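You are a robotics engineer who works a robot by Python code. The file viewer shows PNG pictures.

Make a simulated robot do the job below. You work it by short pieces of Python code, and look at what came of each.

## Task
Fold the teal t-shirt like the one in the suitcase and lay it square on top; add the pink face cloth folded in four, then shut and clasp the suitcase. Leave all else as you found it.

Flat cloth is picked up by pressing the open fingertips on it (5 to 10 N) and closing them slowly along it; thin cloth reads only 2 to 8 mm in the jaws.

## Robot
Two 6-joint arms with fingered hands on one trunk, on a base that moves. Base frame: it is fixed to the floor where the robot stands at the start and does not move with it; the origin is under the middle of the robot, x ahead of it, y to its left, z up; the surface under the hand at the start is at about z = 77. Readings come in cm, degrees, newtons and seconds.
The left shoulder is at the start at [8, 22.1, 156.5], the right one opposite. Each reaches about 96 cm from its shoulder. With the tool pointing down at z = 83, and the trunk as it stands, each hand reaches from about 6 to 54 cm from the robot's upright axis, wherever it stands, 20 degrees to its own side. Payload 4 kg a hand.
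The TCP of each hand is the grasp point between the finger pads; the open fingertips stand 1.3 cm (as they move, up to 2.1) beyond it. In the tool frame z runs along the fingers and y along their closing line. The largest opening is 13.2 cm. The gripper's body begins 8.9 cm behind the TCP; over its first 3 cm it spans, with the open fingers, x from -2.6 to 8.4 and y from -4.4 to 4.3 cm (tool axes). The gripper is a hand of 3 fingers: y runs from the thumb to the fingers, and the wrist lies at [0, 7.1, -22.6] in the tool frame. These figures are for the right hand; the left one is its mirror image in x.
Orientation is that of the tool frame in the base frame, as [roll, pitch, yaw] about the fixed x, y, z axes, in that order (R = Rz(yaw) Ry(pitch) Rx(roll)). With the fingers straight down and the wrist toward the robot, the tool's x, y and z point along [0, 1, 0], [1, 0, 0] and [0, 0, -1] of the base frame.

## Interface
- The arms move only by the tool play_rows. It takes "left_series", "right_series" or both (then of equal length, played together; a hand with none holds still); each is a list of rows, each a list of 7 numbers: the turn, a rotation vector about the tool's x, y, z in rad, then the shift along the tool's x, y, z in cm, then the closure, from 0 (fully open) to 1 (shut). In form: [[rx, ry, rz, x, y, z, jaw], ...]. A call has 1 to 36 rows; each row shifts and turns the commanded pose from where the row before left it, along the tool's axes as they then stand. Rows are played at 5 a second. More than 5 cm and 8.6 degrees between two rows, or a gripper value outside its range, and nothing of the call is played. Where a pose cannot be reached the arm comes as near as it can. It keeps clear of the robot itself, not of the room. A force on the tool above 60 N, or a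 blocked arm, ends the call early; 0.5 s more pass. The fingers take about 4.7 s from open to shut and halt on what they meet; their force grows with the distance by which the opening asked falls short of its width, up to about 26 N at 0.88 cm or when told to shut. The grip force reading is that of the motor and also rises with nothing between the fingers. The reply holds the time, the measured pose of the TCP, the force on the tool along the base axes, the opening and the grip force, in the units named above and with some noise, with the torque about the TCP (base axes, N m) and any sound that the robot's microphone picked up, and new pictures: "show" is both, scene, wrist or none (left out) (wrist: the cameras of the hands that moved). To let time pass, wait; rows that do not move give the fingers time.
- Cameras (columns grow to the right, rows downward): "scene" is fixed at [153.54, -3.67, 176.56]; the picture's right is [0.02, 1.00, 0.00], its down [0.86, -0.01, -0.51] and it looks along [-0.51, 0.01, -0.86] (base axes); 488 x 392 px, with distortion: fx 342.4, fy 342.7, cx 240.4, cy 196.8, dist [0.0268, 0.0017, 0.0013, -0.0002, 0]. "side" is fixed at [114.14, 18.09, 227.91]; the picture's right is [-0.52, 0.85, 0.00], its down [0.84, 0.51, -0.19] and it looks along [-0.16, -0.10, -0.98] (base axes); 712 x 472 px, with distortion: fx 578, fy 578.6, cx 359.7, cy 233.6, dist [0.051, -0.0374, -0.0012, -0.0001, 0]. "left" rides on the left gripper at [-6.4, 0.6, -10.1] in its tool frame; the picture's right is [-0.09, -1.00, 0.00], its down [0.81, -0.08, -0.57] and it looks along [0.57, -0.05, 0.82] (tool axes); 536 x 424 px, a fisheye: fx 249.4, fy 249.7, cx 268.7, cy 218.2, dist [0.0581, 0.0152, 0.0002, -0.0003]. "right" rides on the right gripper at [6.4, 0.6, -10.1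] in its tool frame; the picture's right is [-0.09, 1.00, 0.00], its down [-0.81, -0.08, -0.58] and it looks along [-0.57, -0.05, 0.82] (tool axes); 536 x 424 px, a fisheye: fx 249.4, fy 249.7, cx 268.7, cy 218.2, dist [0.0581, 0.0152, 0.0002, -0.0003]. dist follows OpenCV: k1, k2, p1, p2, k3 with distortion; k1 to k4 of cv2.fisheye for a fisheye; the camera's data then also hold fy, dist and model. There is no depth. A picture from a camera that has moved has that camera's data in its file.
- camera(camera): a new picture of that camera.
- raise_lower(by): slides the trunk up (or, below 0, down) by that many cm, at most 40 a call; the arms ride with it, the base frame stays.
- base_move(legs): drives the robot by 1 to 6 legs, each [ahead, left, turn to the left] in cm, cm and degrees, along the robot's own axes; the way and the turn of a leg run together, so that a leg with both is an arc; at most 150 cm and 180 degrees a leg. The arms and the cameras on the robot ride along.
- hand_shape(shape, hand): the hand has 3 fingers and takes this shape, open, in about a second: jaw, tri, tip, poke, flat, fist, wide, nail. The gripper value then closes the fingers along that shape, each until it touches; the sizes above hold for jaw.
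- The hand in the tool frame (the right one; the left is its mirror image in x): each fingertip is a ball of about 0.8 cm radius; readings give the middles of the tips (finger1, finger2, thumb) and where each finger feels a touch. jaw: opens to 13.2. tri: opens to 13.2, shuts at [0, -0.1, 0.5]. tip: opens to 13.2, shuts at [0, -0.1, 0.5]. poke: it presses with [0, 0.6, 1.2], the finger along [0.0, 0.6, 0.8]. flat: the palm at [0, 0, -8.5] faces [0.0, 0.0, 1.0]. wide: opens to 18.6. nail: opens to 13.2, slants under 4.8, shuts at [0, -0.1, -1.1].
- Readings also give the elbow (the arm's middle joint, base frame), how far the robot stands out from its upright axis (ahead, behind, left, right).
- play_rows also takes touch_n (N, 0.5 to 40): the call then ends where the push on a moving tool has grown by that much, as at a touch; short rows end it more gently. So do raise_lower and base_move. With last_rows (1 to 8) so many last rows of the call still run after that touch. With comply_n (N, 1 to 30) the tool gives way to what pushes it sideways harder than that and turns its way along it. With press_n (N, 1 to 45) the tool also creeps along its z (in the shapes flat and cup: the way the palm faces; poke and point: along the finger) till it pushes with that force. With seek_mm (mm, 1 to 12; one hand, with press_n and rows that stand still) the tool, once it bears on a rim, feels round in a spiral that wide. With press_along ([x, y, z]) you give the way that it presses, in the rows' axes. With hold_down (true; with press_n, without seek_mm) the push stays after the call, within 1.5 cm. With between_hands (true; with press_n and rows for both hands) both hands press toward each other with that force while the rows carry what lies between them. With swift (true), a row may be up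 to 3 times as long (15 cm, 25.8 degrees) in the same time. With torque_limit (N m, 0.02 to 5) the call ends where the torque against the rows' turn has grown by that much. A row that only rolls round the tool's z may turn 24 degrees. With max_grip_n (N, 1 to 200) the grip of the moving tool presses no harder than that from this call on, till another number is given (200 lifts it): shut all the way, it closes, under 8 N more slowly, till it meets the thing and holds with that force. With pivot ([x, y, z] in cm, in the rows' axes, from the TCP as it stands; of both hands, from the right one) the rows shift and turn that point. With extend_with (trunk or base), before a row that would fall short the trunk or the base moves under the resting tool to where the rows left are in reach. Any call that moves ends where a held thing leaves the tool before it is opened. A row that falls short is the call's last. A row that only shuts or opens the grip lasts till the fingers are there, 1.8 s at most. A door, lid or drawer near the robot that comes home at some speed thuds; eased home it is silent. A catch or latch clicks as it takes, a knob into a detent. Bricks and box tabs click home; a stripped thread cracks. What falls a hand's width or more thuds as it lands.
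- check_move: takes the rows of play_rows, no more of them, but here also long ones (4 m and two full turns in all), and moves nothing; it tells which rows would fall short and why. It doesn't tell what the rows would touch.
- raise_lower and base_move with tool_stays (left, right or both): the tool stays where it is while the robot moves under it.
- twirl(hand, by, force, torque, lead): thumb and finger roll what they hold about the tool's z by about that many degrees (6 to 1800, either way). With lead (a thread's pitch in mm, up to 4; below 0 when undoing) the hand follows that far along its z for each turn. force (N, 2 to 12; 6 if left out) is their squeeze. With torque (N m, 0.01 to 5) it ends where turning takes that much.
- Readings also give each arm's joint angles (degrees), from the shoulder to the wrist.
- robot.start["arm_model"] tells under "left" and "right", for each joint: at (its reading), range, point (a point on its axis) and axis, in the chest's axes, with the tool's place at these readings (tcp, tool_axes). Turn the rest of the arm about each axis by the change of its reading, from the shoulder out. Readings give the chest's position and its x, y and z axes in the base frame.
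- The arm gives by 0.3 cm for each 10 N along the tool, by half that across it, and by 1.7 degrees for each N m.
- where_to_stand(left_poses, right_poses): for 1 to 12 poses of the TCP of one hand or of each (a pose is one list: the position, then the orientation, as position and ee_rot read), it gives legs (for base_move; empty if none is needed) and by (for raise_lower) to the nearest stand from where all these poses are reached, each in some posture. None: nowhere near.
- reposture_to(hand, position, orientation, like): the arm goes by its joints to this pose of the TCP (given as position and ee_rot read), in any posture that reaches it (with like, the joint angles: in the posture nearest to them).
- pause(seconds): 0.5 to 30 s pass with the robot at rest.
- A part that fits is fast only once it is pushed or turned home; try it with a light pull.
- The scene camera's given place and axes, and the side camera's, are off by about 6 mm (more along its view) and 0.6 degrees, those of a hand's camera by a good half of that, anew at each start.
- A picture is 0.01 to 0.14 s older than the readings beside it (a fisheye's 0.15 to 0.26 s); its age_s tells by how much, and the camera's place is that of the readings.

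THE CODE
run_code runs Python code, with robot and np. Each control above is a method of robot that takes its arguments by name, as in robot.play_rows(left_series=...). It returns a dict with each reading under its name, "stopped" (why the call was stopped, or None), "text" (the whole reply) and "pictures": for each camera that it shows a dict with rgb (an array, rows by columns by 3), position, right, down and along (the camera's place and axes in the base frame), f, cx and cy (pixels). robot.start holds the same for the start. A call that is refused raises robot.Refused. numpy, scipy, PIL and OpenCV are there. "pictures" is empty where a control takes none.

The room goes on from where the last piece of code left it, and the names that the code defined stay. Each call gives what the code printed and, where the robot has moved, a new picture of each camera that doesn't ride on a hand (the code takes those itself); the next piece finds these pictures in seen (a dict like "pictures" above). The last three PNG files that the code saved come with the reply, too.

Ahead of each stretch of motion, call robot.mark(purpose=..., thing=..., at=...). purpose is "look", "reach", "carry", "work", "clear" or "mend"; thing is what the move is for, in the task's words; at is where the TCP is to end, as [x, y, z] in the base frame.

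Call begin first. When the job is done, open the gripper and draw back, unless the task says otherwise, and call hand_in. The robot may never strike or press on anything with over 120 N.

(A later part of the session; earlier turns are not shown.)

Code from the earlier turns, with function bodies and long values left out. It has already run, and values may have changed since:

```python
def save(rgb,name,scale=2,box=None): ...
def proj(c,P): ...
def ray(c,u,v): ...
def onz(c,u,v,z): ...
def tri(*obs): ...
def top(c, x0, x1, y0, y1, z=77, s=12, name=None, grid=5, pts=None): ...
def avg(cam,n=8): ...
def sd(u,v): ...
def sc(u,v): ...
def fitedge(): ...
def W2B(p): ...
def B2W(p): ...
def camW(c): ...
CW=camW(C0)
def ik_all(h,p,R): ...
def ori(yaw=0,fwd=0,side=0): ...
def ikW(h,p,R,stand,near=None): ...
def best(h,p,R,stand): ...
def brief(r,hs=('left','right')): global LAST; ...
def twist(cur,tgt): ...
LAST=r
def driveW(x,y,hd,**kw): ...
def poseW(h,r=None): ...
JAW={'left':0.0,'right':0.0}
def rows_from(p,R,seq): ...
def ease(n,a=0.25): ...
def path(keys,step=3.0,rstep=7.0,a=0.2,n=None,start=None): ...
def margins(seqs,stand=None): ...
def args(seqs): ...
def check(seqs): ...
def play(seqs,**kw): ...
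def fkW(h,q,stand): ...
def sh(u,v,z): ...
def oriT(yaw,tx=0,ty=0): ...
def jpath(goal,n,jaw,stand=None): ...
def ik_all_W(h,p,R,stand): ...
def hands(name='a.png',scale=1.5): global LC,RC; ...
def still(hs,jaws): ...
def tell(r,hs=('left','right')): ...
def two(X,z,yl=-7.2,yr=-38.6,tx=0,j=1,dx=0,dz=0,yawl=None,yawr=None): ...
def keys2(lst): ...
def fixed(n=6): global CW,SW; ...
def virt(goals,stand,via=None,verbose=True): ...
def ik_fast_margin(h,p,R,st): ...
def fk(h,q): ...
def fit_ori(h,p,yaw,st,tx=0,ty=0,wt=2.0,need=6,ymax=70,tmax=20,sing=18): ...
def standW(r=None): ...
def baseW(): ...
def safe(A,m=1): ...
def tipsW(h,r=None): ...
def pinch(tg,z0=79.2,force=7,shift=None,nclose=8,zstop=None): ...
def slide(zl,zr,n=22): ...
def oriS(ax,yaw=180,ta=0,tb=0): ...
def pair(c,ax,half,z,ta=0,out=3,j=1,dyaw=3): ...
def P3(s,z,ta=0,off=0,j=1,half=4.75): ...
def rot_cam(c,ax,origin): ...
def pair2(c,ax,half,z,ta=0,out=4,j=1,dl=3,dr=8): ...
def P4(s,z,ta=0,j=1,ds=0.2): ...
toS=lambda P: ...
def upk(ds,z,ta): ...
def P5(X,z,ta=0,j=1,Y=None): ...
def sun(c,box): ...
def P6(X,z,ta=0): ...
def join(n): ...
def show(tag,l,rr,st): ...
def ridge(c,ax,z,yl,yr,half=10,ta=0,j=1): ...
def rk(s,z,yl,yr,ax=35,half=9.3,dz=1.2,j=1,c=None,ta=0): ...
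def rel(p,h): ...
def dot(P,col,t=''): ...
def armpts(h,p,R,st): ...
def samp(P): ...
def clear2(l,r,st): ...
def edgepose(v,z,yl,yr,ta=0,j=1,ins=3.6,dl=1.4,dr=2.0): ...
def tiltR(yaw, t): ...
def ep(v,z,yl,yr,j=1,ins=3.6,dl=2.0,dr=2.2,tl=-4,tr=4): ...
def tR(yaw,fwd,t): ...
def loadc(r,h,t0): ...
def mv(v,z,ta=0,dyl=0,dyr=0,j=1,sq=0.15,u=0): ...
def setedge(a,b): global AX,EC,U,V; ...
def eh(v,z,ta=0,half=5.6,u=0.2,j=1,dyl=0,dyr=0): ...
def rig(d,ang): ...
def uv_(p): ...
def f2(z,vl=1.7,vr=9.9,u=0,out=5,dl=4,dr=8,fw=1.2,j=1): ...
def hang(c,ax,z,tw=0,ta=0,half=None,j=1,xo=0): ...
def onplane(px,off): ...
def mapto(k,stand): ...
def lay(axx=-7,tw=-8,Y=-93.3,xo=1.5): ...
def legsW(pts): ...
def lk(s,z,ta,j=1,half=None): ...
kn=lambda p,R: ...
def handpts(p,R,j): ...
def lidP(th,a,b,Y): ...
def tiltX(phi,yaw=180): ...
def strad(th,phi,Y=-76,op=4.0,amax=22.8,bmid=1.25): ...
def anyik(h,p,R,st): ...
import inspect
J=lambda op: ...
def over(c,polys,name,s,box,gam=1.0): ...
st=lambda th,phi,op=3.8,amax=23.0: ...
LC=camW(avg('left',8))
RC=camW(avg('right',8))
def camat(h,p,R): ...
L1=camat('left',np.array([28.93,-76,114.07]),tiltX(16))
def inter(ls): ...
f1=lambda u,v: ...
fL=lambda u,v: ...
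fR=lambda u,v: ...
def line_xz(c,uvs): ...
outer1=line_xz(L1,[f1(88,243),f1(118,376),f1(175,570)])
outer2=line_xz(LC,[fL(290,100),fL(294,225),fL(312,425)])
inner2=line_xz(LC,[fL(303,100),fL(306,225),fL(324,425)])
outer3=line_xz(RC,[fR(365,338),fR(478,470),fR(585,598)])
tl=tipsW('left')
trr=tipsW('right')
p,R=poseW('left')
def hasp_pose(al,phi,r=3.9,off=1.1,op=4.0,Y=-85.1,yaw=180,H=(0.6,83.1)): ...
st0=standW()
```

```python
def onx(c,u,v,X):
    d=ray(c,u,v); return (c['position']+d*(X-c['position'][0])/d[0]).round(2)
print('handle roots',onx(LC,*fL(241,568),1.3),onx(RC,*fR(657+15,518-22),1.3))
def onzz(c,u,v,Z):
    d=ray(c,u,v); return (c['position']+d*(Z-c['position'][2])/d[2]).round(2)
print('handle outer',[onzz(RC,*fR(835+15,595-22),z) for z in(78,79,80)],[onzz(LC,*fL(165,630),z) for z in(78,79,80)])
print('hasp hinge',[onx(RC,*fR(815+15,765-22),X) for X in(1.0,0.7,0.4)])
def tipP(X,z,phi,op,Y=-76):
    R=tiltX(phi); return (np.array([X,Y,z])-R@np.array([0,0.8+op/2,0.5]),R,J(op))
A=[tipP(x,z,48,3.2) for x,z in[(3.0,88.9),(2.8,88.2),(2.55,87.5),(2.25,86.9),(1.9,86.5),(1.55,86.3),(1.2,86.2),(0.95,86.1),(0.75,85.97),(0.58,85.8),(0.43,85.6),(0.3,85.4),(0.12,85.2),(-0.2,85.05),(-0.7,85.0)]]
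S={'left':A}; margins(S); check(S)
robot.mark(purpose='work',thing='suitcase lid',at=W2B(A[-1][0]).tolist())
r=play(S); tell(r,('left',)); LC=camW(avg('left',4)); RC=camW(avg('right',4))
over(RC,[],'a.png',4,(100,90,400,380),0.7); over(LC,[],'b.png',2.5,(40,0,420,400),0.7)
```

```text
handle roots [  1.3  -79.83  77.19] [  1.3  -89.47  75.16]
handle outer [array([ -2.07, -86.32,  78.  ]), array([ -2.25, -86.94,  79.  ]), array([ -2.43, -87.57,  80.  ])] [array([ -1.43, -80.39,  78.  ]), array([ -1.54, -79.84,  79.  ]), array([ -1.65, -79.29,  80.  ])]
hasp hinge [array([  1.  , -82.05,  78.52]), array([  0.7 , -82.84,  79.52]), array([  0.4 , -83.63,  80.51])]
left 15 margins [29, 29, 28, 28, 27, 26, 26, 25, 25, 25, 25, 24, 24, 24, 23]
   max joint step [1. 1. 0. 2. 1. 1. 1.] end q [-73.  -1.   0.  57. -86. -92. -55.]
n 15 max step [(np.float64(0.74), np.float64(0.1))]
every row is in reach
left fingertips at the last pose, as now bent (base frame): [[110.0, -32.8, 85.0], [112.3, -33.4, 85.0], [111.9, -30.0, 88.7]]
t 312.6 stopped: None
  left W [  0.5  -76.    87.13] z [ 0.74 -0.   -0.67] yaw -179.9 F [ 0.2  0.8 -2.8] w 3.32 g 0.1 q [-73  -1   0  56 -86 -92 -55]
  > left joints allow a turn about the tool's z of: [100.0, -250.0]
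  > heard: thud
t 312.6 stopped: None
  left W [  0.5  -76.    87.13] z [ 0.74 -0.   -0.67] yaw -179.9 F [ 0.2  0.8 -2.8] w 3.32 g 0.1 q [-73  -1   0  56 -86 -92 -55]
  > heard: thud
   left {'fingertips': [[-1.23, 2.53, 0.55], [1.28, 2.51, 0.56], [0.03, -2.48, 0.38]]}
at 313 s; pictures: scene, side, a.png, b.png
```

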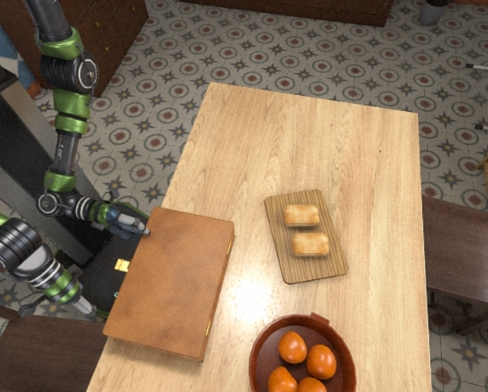

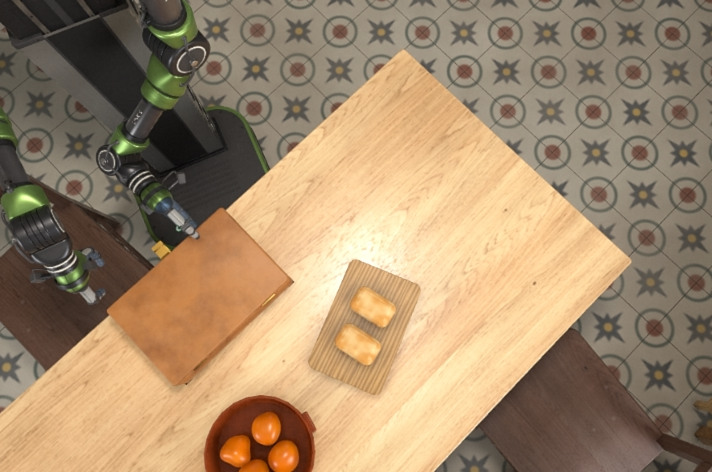

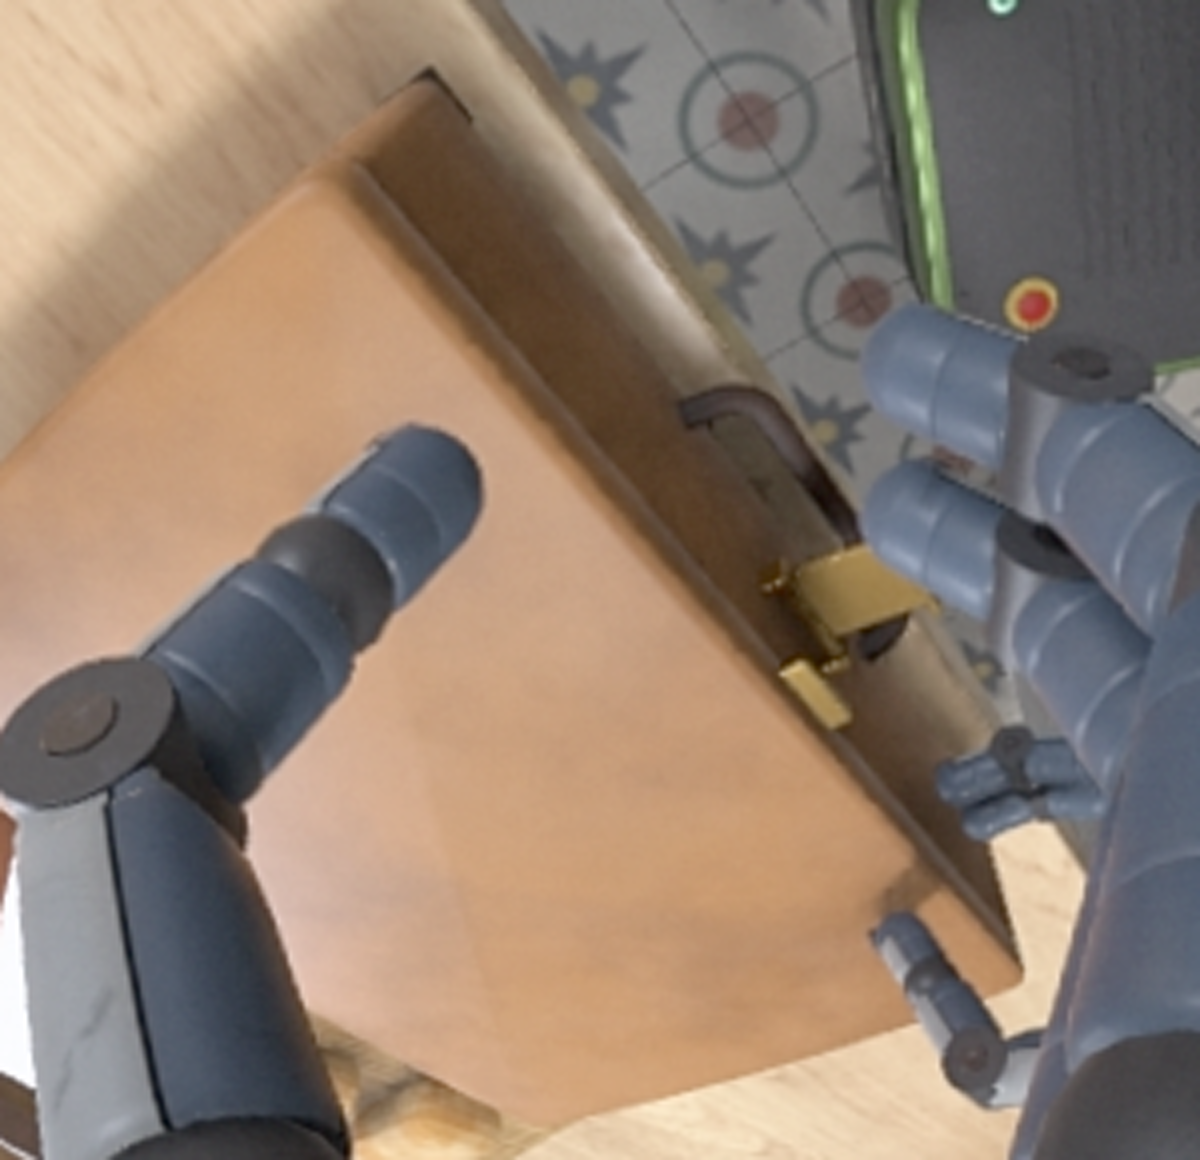

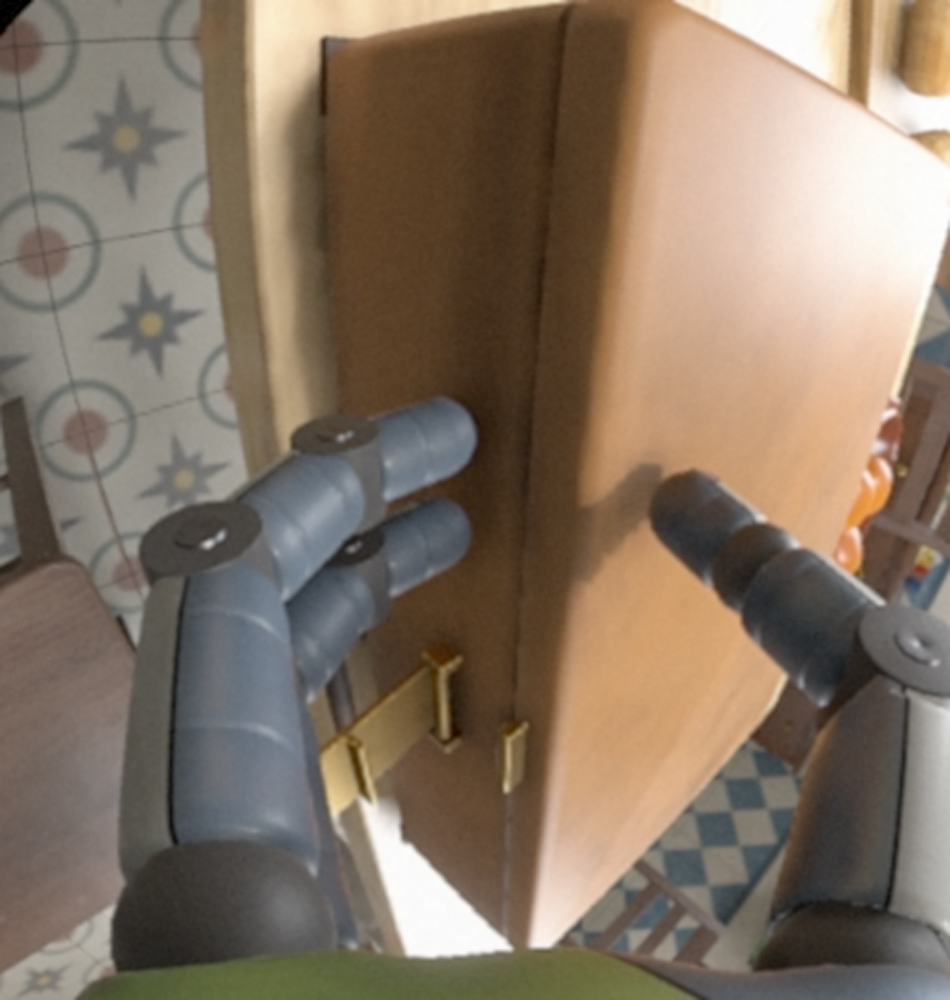

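```python
gL=lambda u,v:(u/2.5+40-.5,v/2.5-.5); gR=lambda u,v:(u/4+100-.5,v/4+90-.5)
print('pin +Y',tri((LC,*gL(443,668)),(RC,*gR(832,660))))
print('pin -Y',tri((LC,*gL(446,740)),(RC,*gR(783,578))))
print('catch +Y',tri((LC,*gL(513,730)),(RC,*gR(843,718))))
print('catch -Y',tri((LC,*gL(508,788)),(RC,*gR(797,668))))
print('hook +Y',tri((LC,*gL(353,742)),(L1,*f1(108,486))), 'RC',tri((LC,*gL(353,742)),(RC,*gR(938,607))))
print('plate edge near hook',onzz(LC,*gL(325,750),82.3),onzz(LC,*gL(325,750),82.8),onzz(LC,*gL(325,750),83.3))
for Y in(-83.5,-83.7):
    def ony(c,u,v,Y):
        d=ray(c,u,v); return (c['position']+d*(Y-c['position'][1])/d[1]).round(2)
    print(Y,[ony(LC,*gL(*q),Y) for q in[(435,668),(380,706),(325,750),(353,740)]])
print('seam',[onx(LC,*gL(*q),1.3) for q in[(560,100),(540,350),(520,650)]])
print('lid top edge',[onx(LC,*gL(*q),1.5) for q in[(640,100),(600,400),(565,650)]])
over(LC,[],'a.png',14,(155,245,265,340),0.6)
```

```text
pin +Y (array([  0.53, -83.22,  82.98]), [0.17, 0.17])
pin -Y (array([  0.32, -86.75,  82.91]), [0.02, 0.02])
catch +Y (array([  0.51, -83.55,  85.85]), [0.02, 0.02])
catch -Y (array([  0.42, -86.23,  85.99]), [0.14, 0.14])
hook +Y (array([ -2.88, -83.67,  82.86]), [0.28, 0.28]) RC (array([ -3.09, -83.47,  83.3 ]), [0.06, 0.06])
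plate edge near hook [ -3.65 -84.45  82.3 ] [ -3.82 -83.77  82.8 ] [ -3.99 -83.1   83.3 ]
-83.5 [array([  0.34, -83.5 ,  82.55]), array([ -1.81, -83.5 ,  82.69]), array([ -3.89, -83.5 ,  83.  ]), array([ -3.1 , -83.5 ,  83.21])]
-83.7 [array([  0.44, -83.7 ,  82.4 ]), array([ -1.74, -83.7 ,  82.54]), array([ -3.84, -83.7 ,  82.85]), array([ -3.04, -83.7 ,  83.07])]
seam [array([  1.3 , -68.52,  85.18]), array([  1.3 , -73.21,  85.2 ]), array([  1.3 , -81.39,  85.18])]
lid top edge [array([  1.5 , -68.45,  86.74]), array([  1.5 , -73.83,  86.67]), array([  1.5 , -80.51,  86.55])]
at 313 s; pictures: a.png
```

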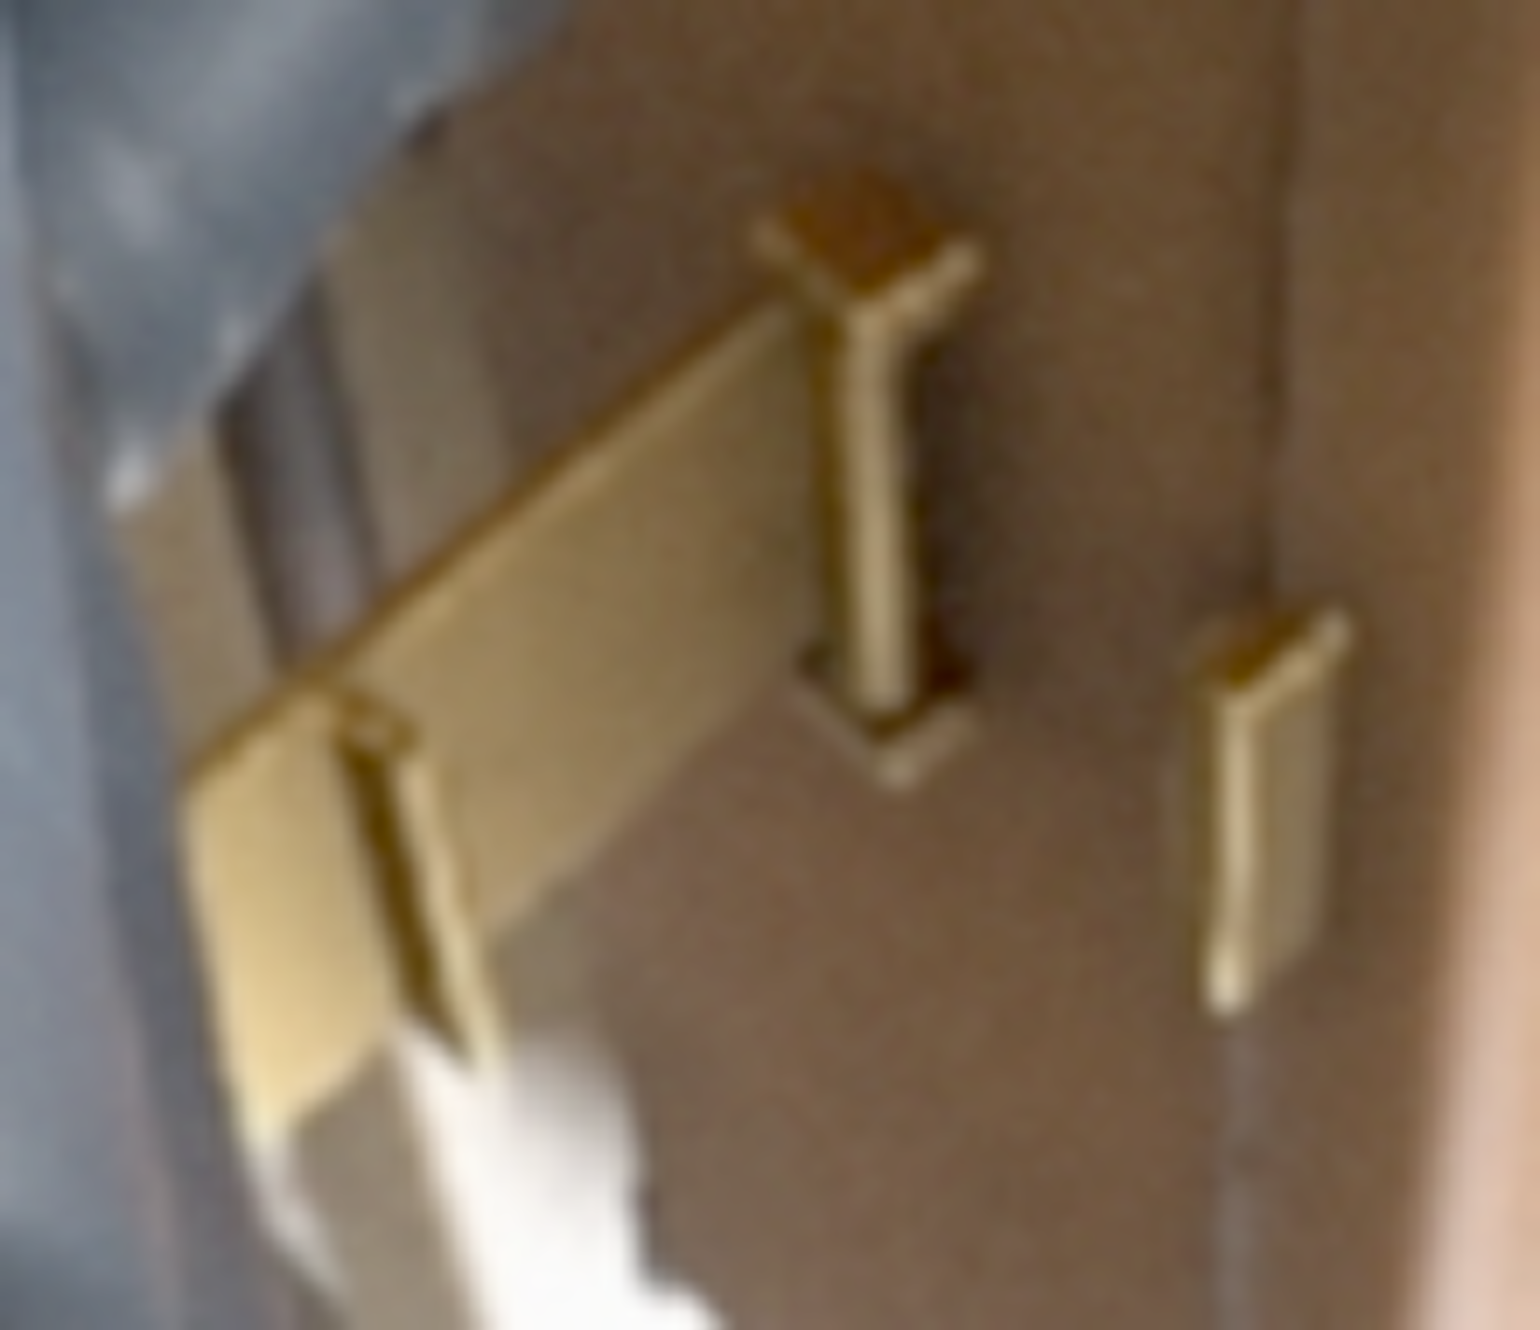

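```python
Lk=[tipP(-2.2,84.6,45,6.2,-77),tipP(-3.3,82.6,42,9.0,-78.5),tipP(-3.5,81.25,40,10.0,-81),tipP(-3.4,81.2,40,10.0,-85)]
Rk=[(np.array([1,-97,94.5]),ori(152),J(5)),(np.array([7.5,-95,93.]),ori(154),J(5)),(np.array([12.5,-93,91.]),ori(156),J(5)),(np.array([14,-92.5,88.8]),ori(156),J(5))]
S=path({'left':Lk,'right':Rk},step=2.2,a=0.2)
margins(S); check(S)
for p,R,j in S['left']:
    w=0.8+(1-j)*6.6; print((p+R@[0,w,.5]).round(1),(p+R@[0,-w,.4]).round(1),best('left',p,R,standW())[0][3].round())
print([clear2(l,r,standW())[2] for l,r in zip(S['left'],S['right'])])
```

```text
left 16 margins [23, 23, 24, 24, 24, 25, 25, 26, 27, 27, 28, 29, 30, 30, 31, 31]
   max joint step [1. 3. 0. 5. 0. 1. 1.] end q [-69.  14.   0.  39. -82. -84. -53.]
right 16 margins [10, 11, 11, 12, 13, 14, 14, 15, 16, 17, 18, 20, 21, 22, 23, 24]
   max joint step [1. 3. 0. 5. 1. 2. 2.] end q [ -19.    9.    0.   72.  -20.  -44. -148.]
n 16 max step [(np.float64(1.7), np.float64(0.7)), (np.float64(2.36), np.float64(0.7))]
every row is in reach
left fingertips at the last pose, as now bent (base frame): [[118.7, -35.0, 83.2], [121.0, -35.6, 83.2], [120.8, -31.8, 86.6]]
right fingertips at the last pose, as now bent (base frame): [[129.7, -25.9, 88.3], [127.8, -24.5, 88.3], [132.8, -20.0, 88.4]]
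[ -0.8 -76.1  85. ] [  2.5 -76.   88.8] 57.0
[ -1.1 -76.2  85.1] [  2.5 -76.1  89.1] 58.0
[ -1.4 -76.3  85. ] [  2.7 -76.3  89.5] 59.0
[ -1.7 -76.5  84.9] [  2.8 -76.5  89.8] 60.0
[ -2.  -76.8  84.8] [  3.  -76.8  90. ] 61.0
[ -2.2 -77.   84.6] [  3.3 -77.   90.2] 61.0
[ -2.5 -77.3  84.3] [  3.5 -77.3  90.3] 61.0
[ -2.7 -77.6  83.8] [  3.8 -77.6  90.2] 60.0
[ -3.  -77.9  83.3] [  4.1 -77.9  90. ] 59.0
[ -3.2 -78.4  82.7] [  4.4 -78.4  89.8] 58.0
[ -3.4 -79.   82.2] [  4.7 -79.   89.5] 56.0
[ -3.4 -79.9  81.6] [  5.  -79.9  89. ] 53.0
[ -3.5 -81.   81.2] [  5.3 -81.   88.8] 51.0
[ -3.4 -82.7  81.2] [  5.4 -82.7  88.7] 46.0
[ -3.4 -84.2  81.2] [  5.4 -84.2  88.7] 41.0
[ -3.4 -85.   81.2] [  5.4 -85.   88.7] 39.0
[np.float64(26.5), np.float64(26.2), np.float64(25.7), np.float64(25.1), np.float64(24.6), np.float64(24.1), np.float64(23.6), np.float64(23.3), np.float64(22.9), np.float64(22.5), np.float64(22.1), np.float64(21.6), np.float64(20.8), np.float64(19.5), np.float64(18.3), np.float64(17.6)]
at 313 s; pictures: scene, side
```

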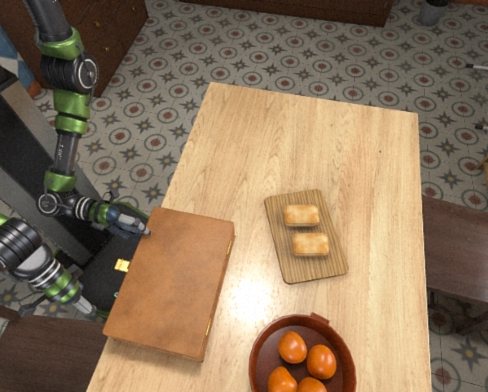

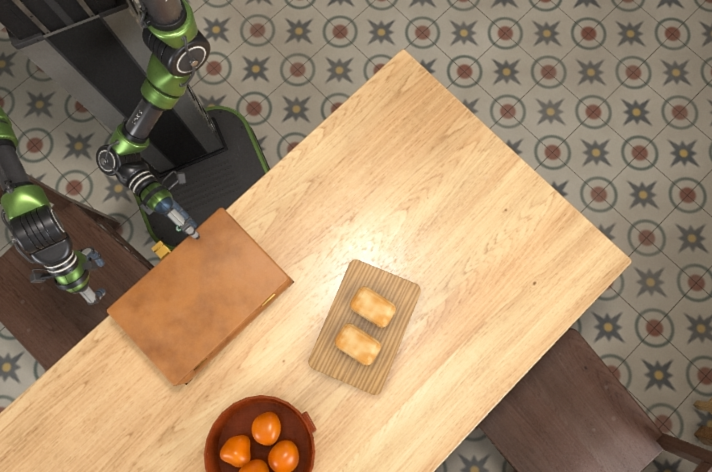

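```python
Lk=[tipP(-2.2,84.6,45,6.2,-77),tipP(-3.3,82.4,42,9.0,-78.3),tipP(-3.5,81.05,40,10.0,-80.5),tipP(-3.4,81.0,40,10.0,-85)]
S=path({'left':Lk,'right':Rk},step=2.0,a=0.2)
margins(S)
robot.mark(purpose='reach',thing='suitcase clasp (right hand goes to steady the lid)',at=W2B(Lk[-1][0]).tolist())
r=play(S)
if not r['stopped']:
    robot.mark(purpose='work',thing='suitcase lid, held down for clasping',at=W2B(np.array([14,-92.5,88.2])).tolist())
    r=robot.play_rows(**still(['right'],[JAW['right']]*4),press_n=20,hold_down=True); tell(r)
print(tipsW('left').round(2),tipsW('right').round(2))
LC=camW(avg('left',4)); RC=camW(avg('right',4)); over(LC,[],'a.png',2.5,(20,40,460,400),0.7); over(RC,[],'b.png',2,(0,0,536,424),0.7)
```

```text
left 17 margins [23, 23, 24, 24, 24, 25, 25, 26, 27, 27, 28, 29, 30, 30, 30, 31, 31]
   max joint step [0. 3. 0. 5. 0. 1. 1.] end q [-69.  15.   0.  37. -82. -84. -52.]
right 17 margins [10, 11, 11, 12, 13, 14, 14, 15, 16, 17, 18, 19, 20, 21, 23, 23, 24]
   max joint step [1. 3. 0. 4. 1. 2. 1.] end q [ -19.    9.    0.   72.  -20.  -44. -148.]
t 316.7 stopped: None
  left W [  0.7  -84.98  85.06] z [ 0.64 -0.   -0.76] yaw -179.8 F [ 0.5  0.8 -2.8] w 10.04 g 0.2 q [-70  15   0  36 -82 -84 -51]
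  right W [ 14.08 -92.54  88.83] z [ 0. -0. -1.] yaw 155.6 F [-0.1  0.3  0.2] w 4.92 g 0.0 q [ -19    8    0   73  -21  -45 -147]
  > left joints allow a turn about the tool's z of: [90.0, -30.0]
  > right joints allow a turn about the tool's z of: [190.0, -10.0]
t 318.1 stopped: None
  left W [  0.56 -84.96  85.12] z [ 0.65 -0.   -0.76] yaw -179.9 F [ 0.5  0.8 -3. ] w 10.04 g 0.1 q [-70  15   0  36 -82 -84 -51]
  right W [ 14.25 -92.6   88.77] z [ 0. -0. -1.] yaw 155.7 F [-5.7 -1.8 22.1] w 5.04 g 0.0 q [ -19    9    0   71  -21  -44 -147]
   left {'fingertips': [[-1.15, 5.67, 0.55], [1.15, 5.72, 0.46], [0.07, -5.83, 0.42]]}
   right {'fingertips': [[1.21, 3.36, 0.49], [-1.15, 3.4, 0.46], [-0.01, -3.36, 0.36]], 'touch': [[1.06, 3.35, 1.34], [-1.23, 3.45, 1.5], [0.01, -3.57, 1.46]]}
[[ -3.41 -83.82  81.04]
 [ -3.51 -86.12  81.08]
 [  5.29 -85.02  88.56]] [[ 10.69 -92.33  88.28]
 [ 11.63 -90.16  88.3 ]
 [ 17.32 -93.98  88.42]]
at 318 s; pictures: scene, side, a.png, b.png
```

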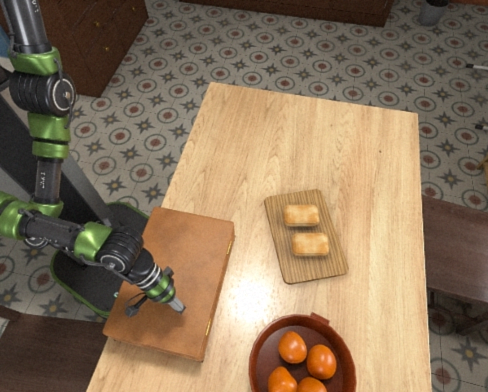

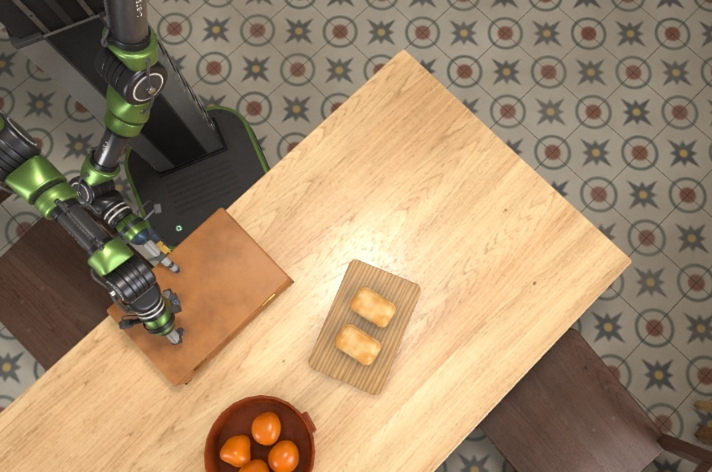

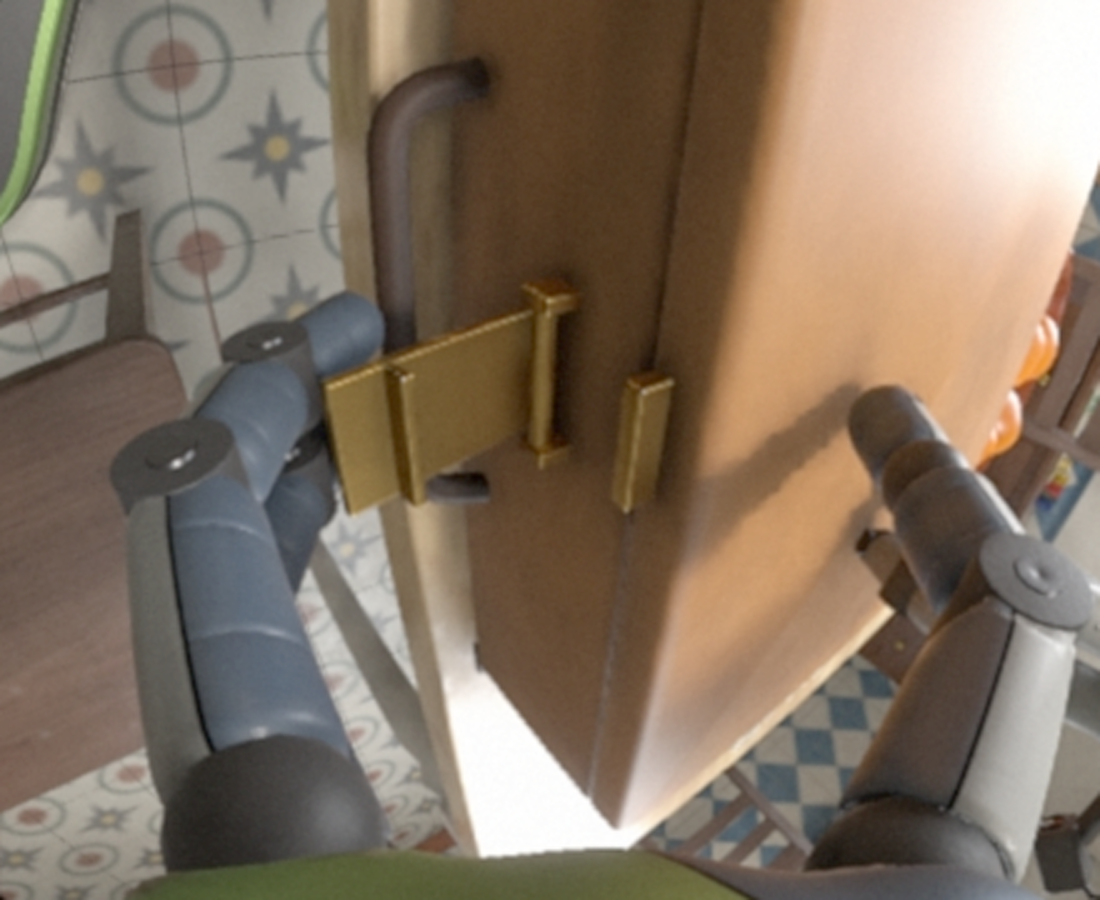

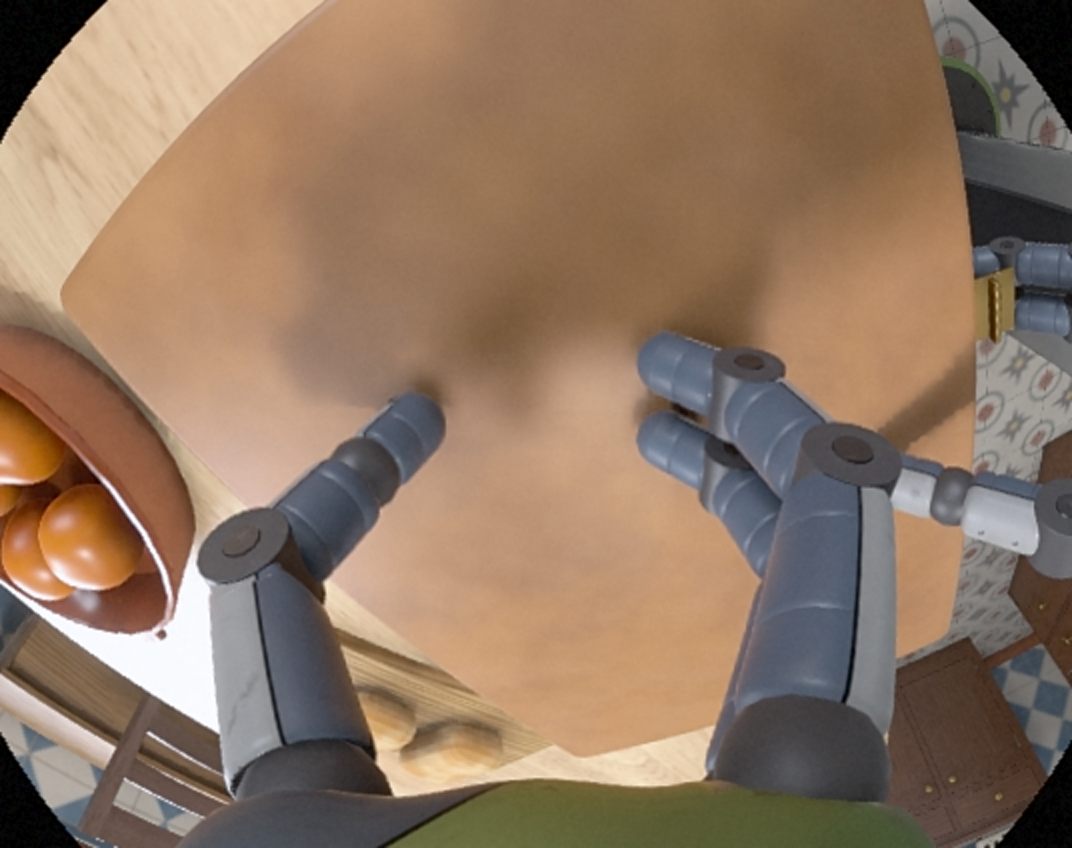

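```python
hL=lambda u,v:(u/2.5+20-.5,v/2.5+40-.5)
L2=camat('left',np.array([0.5,-76,87.13]),tiltX(48,180.1))
print('pin+Y',tri((LC,*hL(546,297)),(L2,*gL(443,666))),'pin-Y',tri((LC,*hL(543,452)),(L2,*gL(446,740))))
print('hook+Y',tri((LC,*hL(403,375)),(L2,*gL(355,744))),'hook-Y',tri((LC,*hL(419,503)),(L2,*gL(374,800))))
print('catch',tri((LC,*hL(641,388)),(L2,*gL(510,735))),tri((LC,*hL(626,510)),(L2,*gL(506,790))))
for z in(82.8,83.1): print([onzz(LC,*hL(*q),z) for q in[(325,380),(348,512)]])
def arcP(al,phi,op,r=3.7,off=1.2,Y=-85.0,H=(0.5,83.0)):
    a=np.radians(al); t=np.array(H)+r*np.array([-np.cos(a),np.sin(a)])+off*np.array([-np.sin(a),-np.cos(a)])
    return tipP(t[0],t[1],phi,op,Y)
ks=[arcP(0,41,9.6),arcP(15,43,8.4),arcP(30,45,7.0),arcP(45,48,5.6),arcP(58,51,4.4),arcP(70,53,3.6),arcP(76,54,3.4)]
S=path({'left':ks},step=0.9,rstep=3,a=0.15); margins(S); check(S)
for p,R,j in S['left']:
    w=0.8+(1-j)*6.6; print((p+R@[0,w,.5]).round(1),(p+R@[0,-w,.4]).round(1),best('left',p,R,standW())[0][3].round())
print([clear2(l,(*poseW('right'),0),standW())[2] for l in S['left']])
```

```text
pin+Y (array([  0.3 , -83.1 ,  82.93]), [0.08, 0.08]) pin-Y (array([  0.47, -87.11,  82.68]), [0.03, 0.03])
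hook+Y (array([ -3.  , -83.78,  83.18]), [0.02, 0.02]) hook-Y (array([ -2.97, -86.6 ,  83.32]), [0.04, 0.04])
catch (array([  0.45, -83.85,  85.71]), [0.06, 0.06]) (array([  0.39, -86.65,  85.74]), [0.03, 0.03])
[array([ -4.27, -83.66,  82.8 ]), array([ -4.34, -86.6 ,  82.8 ])]
[array([ -4.34, -83.5 ,  83.1 ]), array([ -4.41, -86.34,  83.1 ])]
left 12 margins [30, 29, 28, 27, 26, 25, 23, 22, 21, 20, 19, 18]
   max joint step [1. 2. 0. 4. 1. 1. 2.] end q [-74.  22.   0.  21. -89. -96. -43.]
n 12 max step [(np.float64(0.61), np.float64(1.6))]
every row is in reach
left fingertips at the last pose, as now bent (base frame): [[118.2, -37.4, 83.6], [120.5, -38.1, 83.6], [121.0, -31.2, 93.1]]
[ -3.3 -85.   81.4] [  5.3 -85.   88.9] 39.0
[ -3.1 -85.   82.1] [  4.9 -85.   89.4] 40.0
[ -3.3 -85.   82.6] [  4.1 -85.   89.6] 40.0
[ -3.4 -85.   83.1] [  3.5 -85.   89.8] 39.0
[ -3.4 -85.   83.5] [  3.  -85.   89.9] 39.0
[ -3.3 -85.   84. ] [  2.5 -85.   90. ] 38.0
[ -3.1 -85.   84.4] [  2.1 -85.   90.1] 37.0
[ -2.9 -85.   84.8] [  1.7 -85.   90.2] 35.0
[ -2.7 -85.   85.2] [  1.4 -85.   90.2] 32.0
[ -2.4 -85.   85.6] [  1.2 -85.   90.2] 28.0
[ -1.9 -85.   86. ] [  1.1 -85.   90.3] 24.0
[ -1.6 -85.   86.3] [  1.3 -85.   90.4] 21.0
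[np.float64(17.8), np.float64(17.7), np.float64(17.9), np.float64(17.9), np.float64(18.0), np.float64(18.0), np.float64(18.0), np.float64(18.0), np.float64(18.0), np.float64(17.8), np.float64(17.5), np.float64(17.1)]
at 318 s; pictures: scene, side
```

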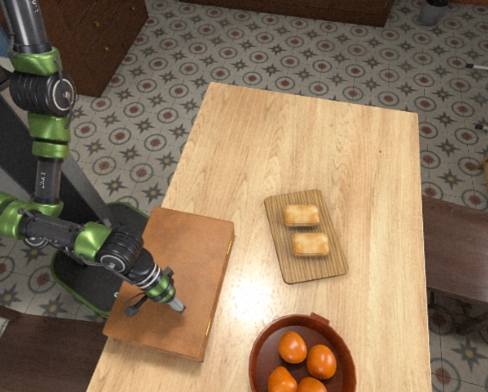

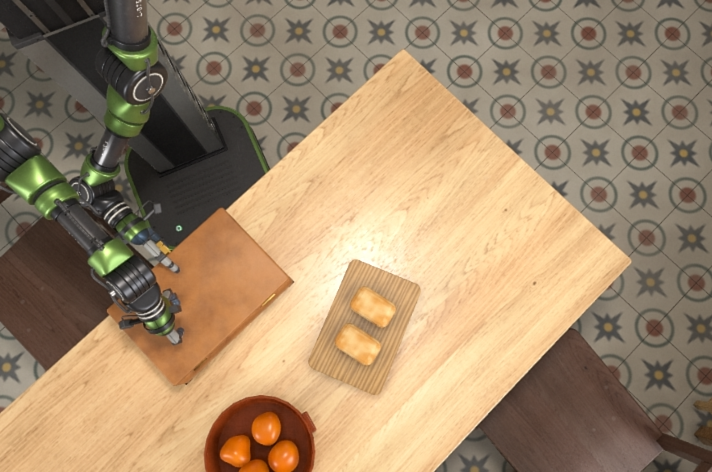

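```python
a_=lambda al,phi,op:arcP(al,phi,op,r=3.7,off=1.2,Y=-85.1,H=(0.4,82.95))
ks=[a_(0,41,9.6),a_(15,42.5,8.5),a_(30,44,7.3),a_(45,46,6.1),a_(58,48,5.0),a_(70,49.5,4.2),a_(76,50,4.0)]
S=path({'left':ks},step=0.7,rstep=3,a=0.15); margins(S)
robot.mark(purpose='work',thing='suitcase clasp',at=W2B(ks[-1][0]).tolist())
r=play(S,touch_n=25); tell(r)
print(tipsW('left').round(2))
LC=camW(avg('left',4)); over(LC,[],'a.png',2.5,(20,40,460,400),0.7)
```

```text
left 11 margins [30, 29, 28, 27, 26, 25, 24, 23, 22, 22, 22]
   max joint step [1. 1. 0. 1. 1. 1. 1.] end q [-73.  15.   0.  36. -88. -93. -51.]
t 321.1 stopped: None
  left W [ -0.31 -85.11  88.67] z [ 0.76  0.   -0.64] yaw 179.5 F [-3.7  1.6 -6.1] w 3.28 g 0.0 q [-74  16   0  35 -87 -93 -51]
  > left joints allow a turn about the tool's z of: [90.0, -60.0]
t 321.1 stopped: None
  left W [ -0.31 -85.11  88.67] z [ 0.76  0.   -0.64] yaw 179.5 F [-3.7  1.6 -6.1] w 3.28 g 0.0 q [-74  16   0  35 -87 -93 -51]
  right W [ 14.17 -92.55  88.79] z [-0. -0. -1.] yaw 155.8 F [-4.3 -0.4 18.2] w 5.04 g 0.1 q [ -19    9    0   72  -21  -45 -148]
   left {'fingertips': [[-1.19, 2.17, 0.19], [1.21, 2.25, 0.3], [-0.03, -1.1, -0.15]], 'touch': [[-0.98, 1.98, 1.16], [1.03, 2.09, 1.2], None]}
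   right {'fingertips': [[1.18, 3.27, 0.54], [-1.26, 3.27, 0.46], [0.02, -3.47, 0.4]], 'touch': [[1.11, 3.29, 1.46], [-1.24, 3.32, 1.39], [-0.12, -3.82, 1.41]]}
[[ -1.56 -83.91  86.89]
 [ -1.53 -86.31  86.75]
 [  0.29 -85.09  89.61]]
at 321 s; pictures: scene, side, a.png
```

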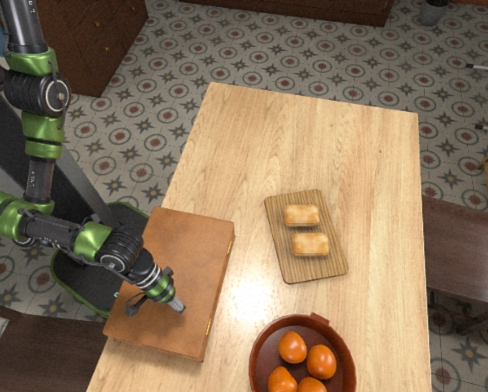

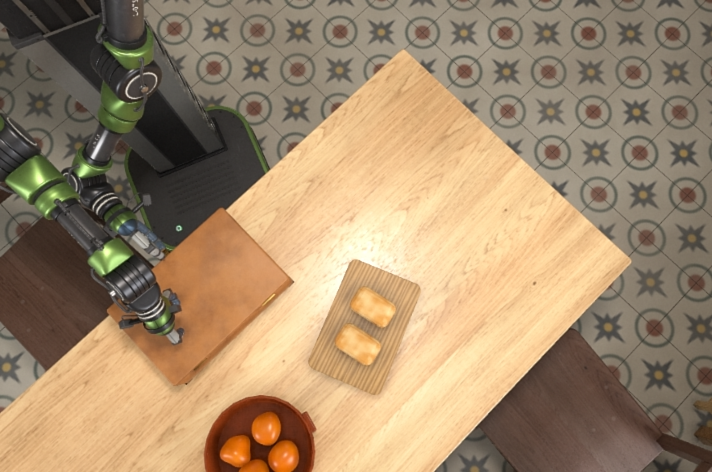

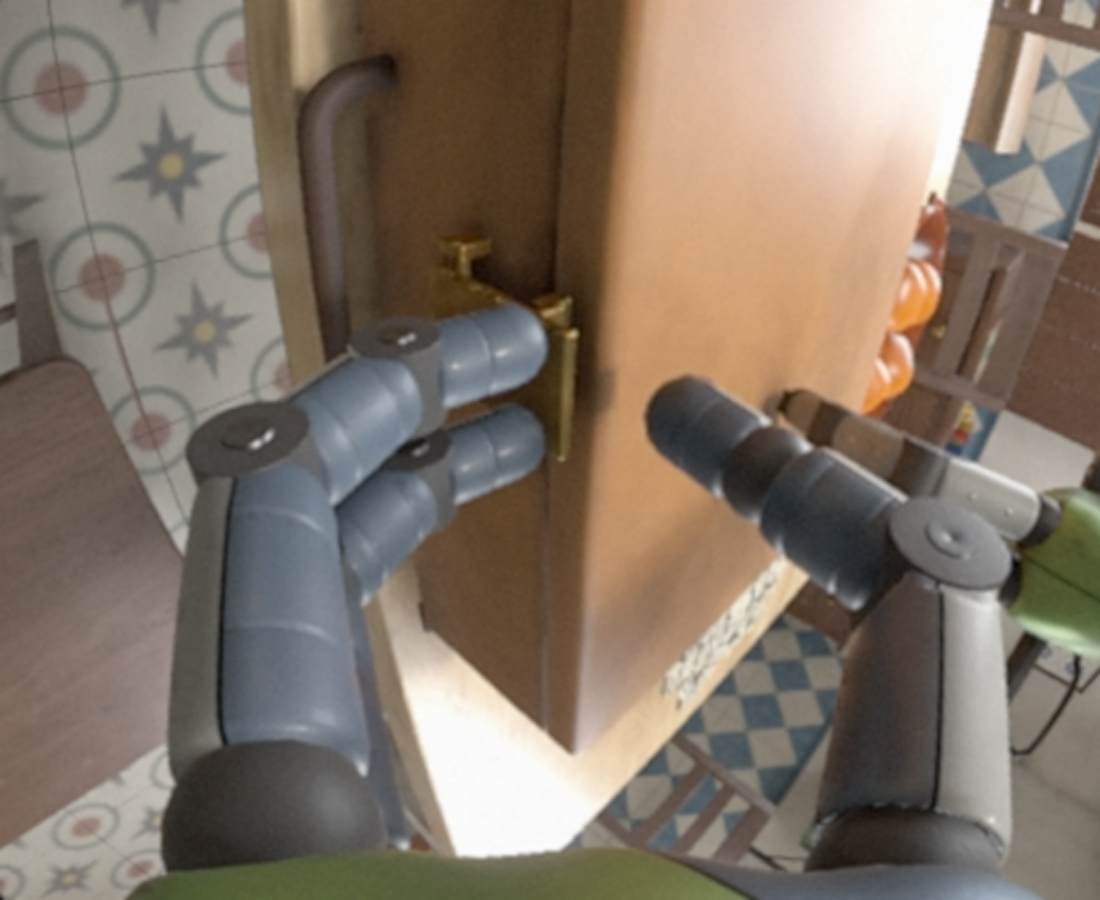

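```python
r=robot.camera(camera='left'); print(r['text'])
LC=camW(avg('left',6)); over(LC,[],'a.png',10,(180,120,280,235),0.6)
```

```text
taken
at 321 s; pictures: a.png
```

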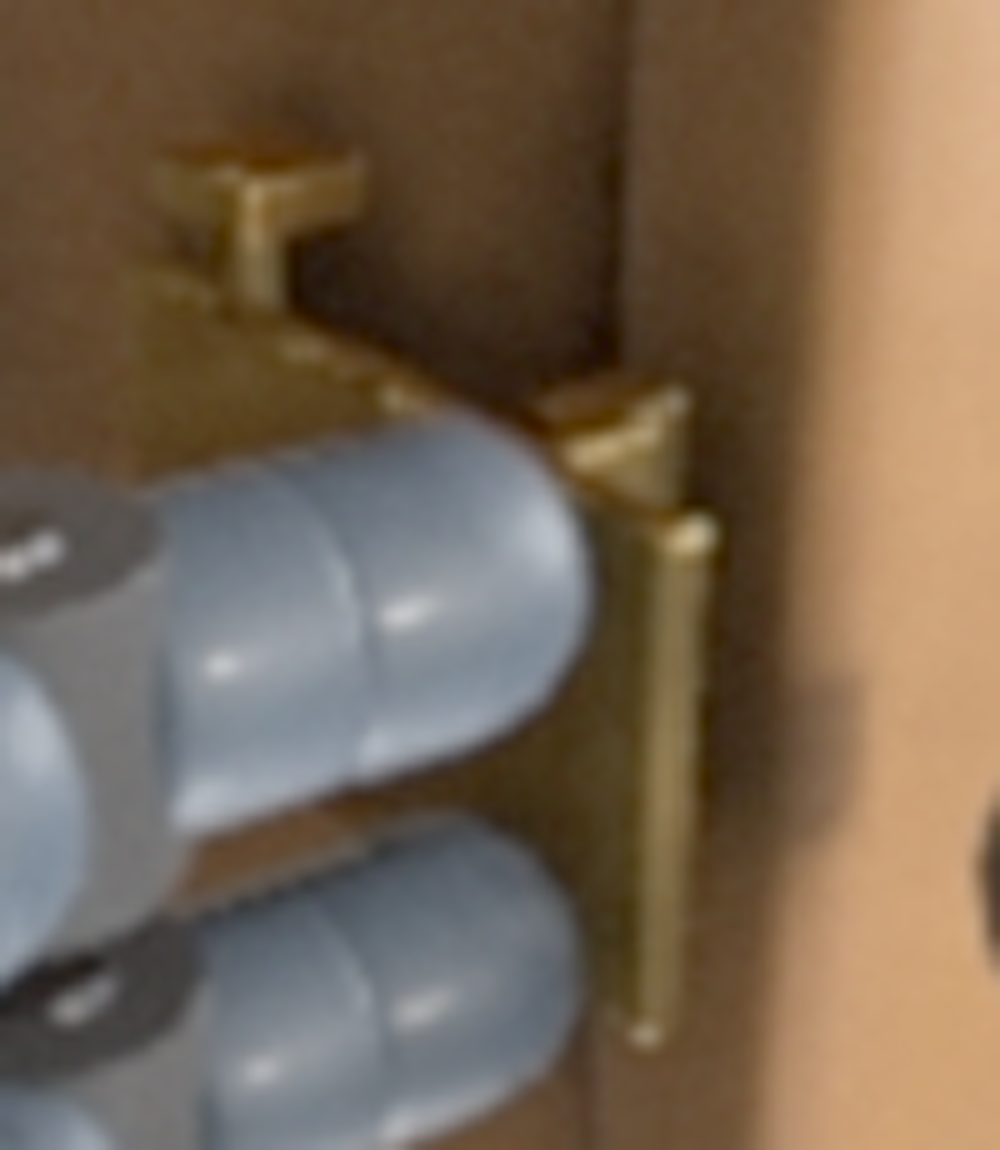

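```python
p,R=poseW('left')
S={'left':[(p+np.array([0.15*i,0,-0.015*i]),R,JAW['left']) for i in range(1,9)]}
robot.mark(purpose='work',thing='suitcase clasp',at=W2B(S['left'][-1][0]).tolist())
r=play(S,touch_n=30); tell(r)
p,R=poseW('left'); print(tipsW('left').round(2),[ (p+R@np.array(t)).round(2) for t in LAST.get('left_touch',[]) if t])
LC=camW(avg('left',4)); over(LC,[],'a.png',2.5,(20,40,460,400),0.7); over(LC,[],'b.png',10,(170,120,280,235),0.6)
```

```text
t 323.5 stopped: None
  left W [  0.48 -85.2   88.71] z [ 0.76 -0.   -0.65] yaw 179.3 F [-11.1   2.6  -2.2] w 4.12 g 0.0 q [-72  16   0  36 -88 -92 -52]
  > left joints allow a turn about the tool's z of: [90.0, -30.0]
t 323.5 stopped: None
  left W [  0.48 -85.2   88.71] z [ 0.76 -0.   -0.65] yaw 179.3 F [-11.1   2.6  -2.2] w 4.12 g 0.0 q [-72  16   0  36 -88 -92 -52]
  right W [ 14.3  -92.5   88.79] z [ 0.  0. -1.] yaw 155.9 F [-1.2 -0.3 17.5] w 5.0 g 0.1 q [ -19    9    0   71  -20  -44 -148]
   left {'fingertips': [[-1.17, 3.05, 0.54], [1.24, 2.96, 0.51], [0.04, -2.93, 0.43]], 'touch': [[-1.12, 2.84, 1.28], [1.14, 2.79, 1.23], None]}
   right {'fingertips': [[1.21, 3.11, 0.48], [-1.16, 3.22, 0.55], [0.02, -3.55, 0.39]], 'touch': [[1.23, 3.07, 1.41], [-1.08, 3.22, 1.44], [0.09, -3.83, 1.45]]}
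[[ -1.09 -84.    86.05]
 [ -1.07 -86.41  86.12]
 [  2.71 -85.26  90.66]] [array([ -0.39, -84.06,  85.73]), array([ -0.41, -86.32,  85.78])]
at 324 s; pictures: scene, side, a.png, b.png
```

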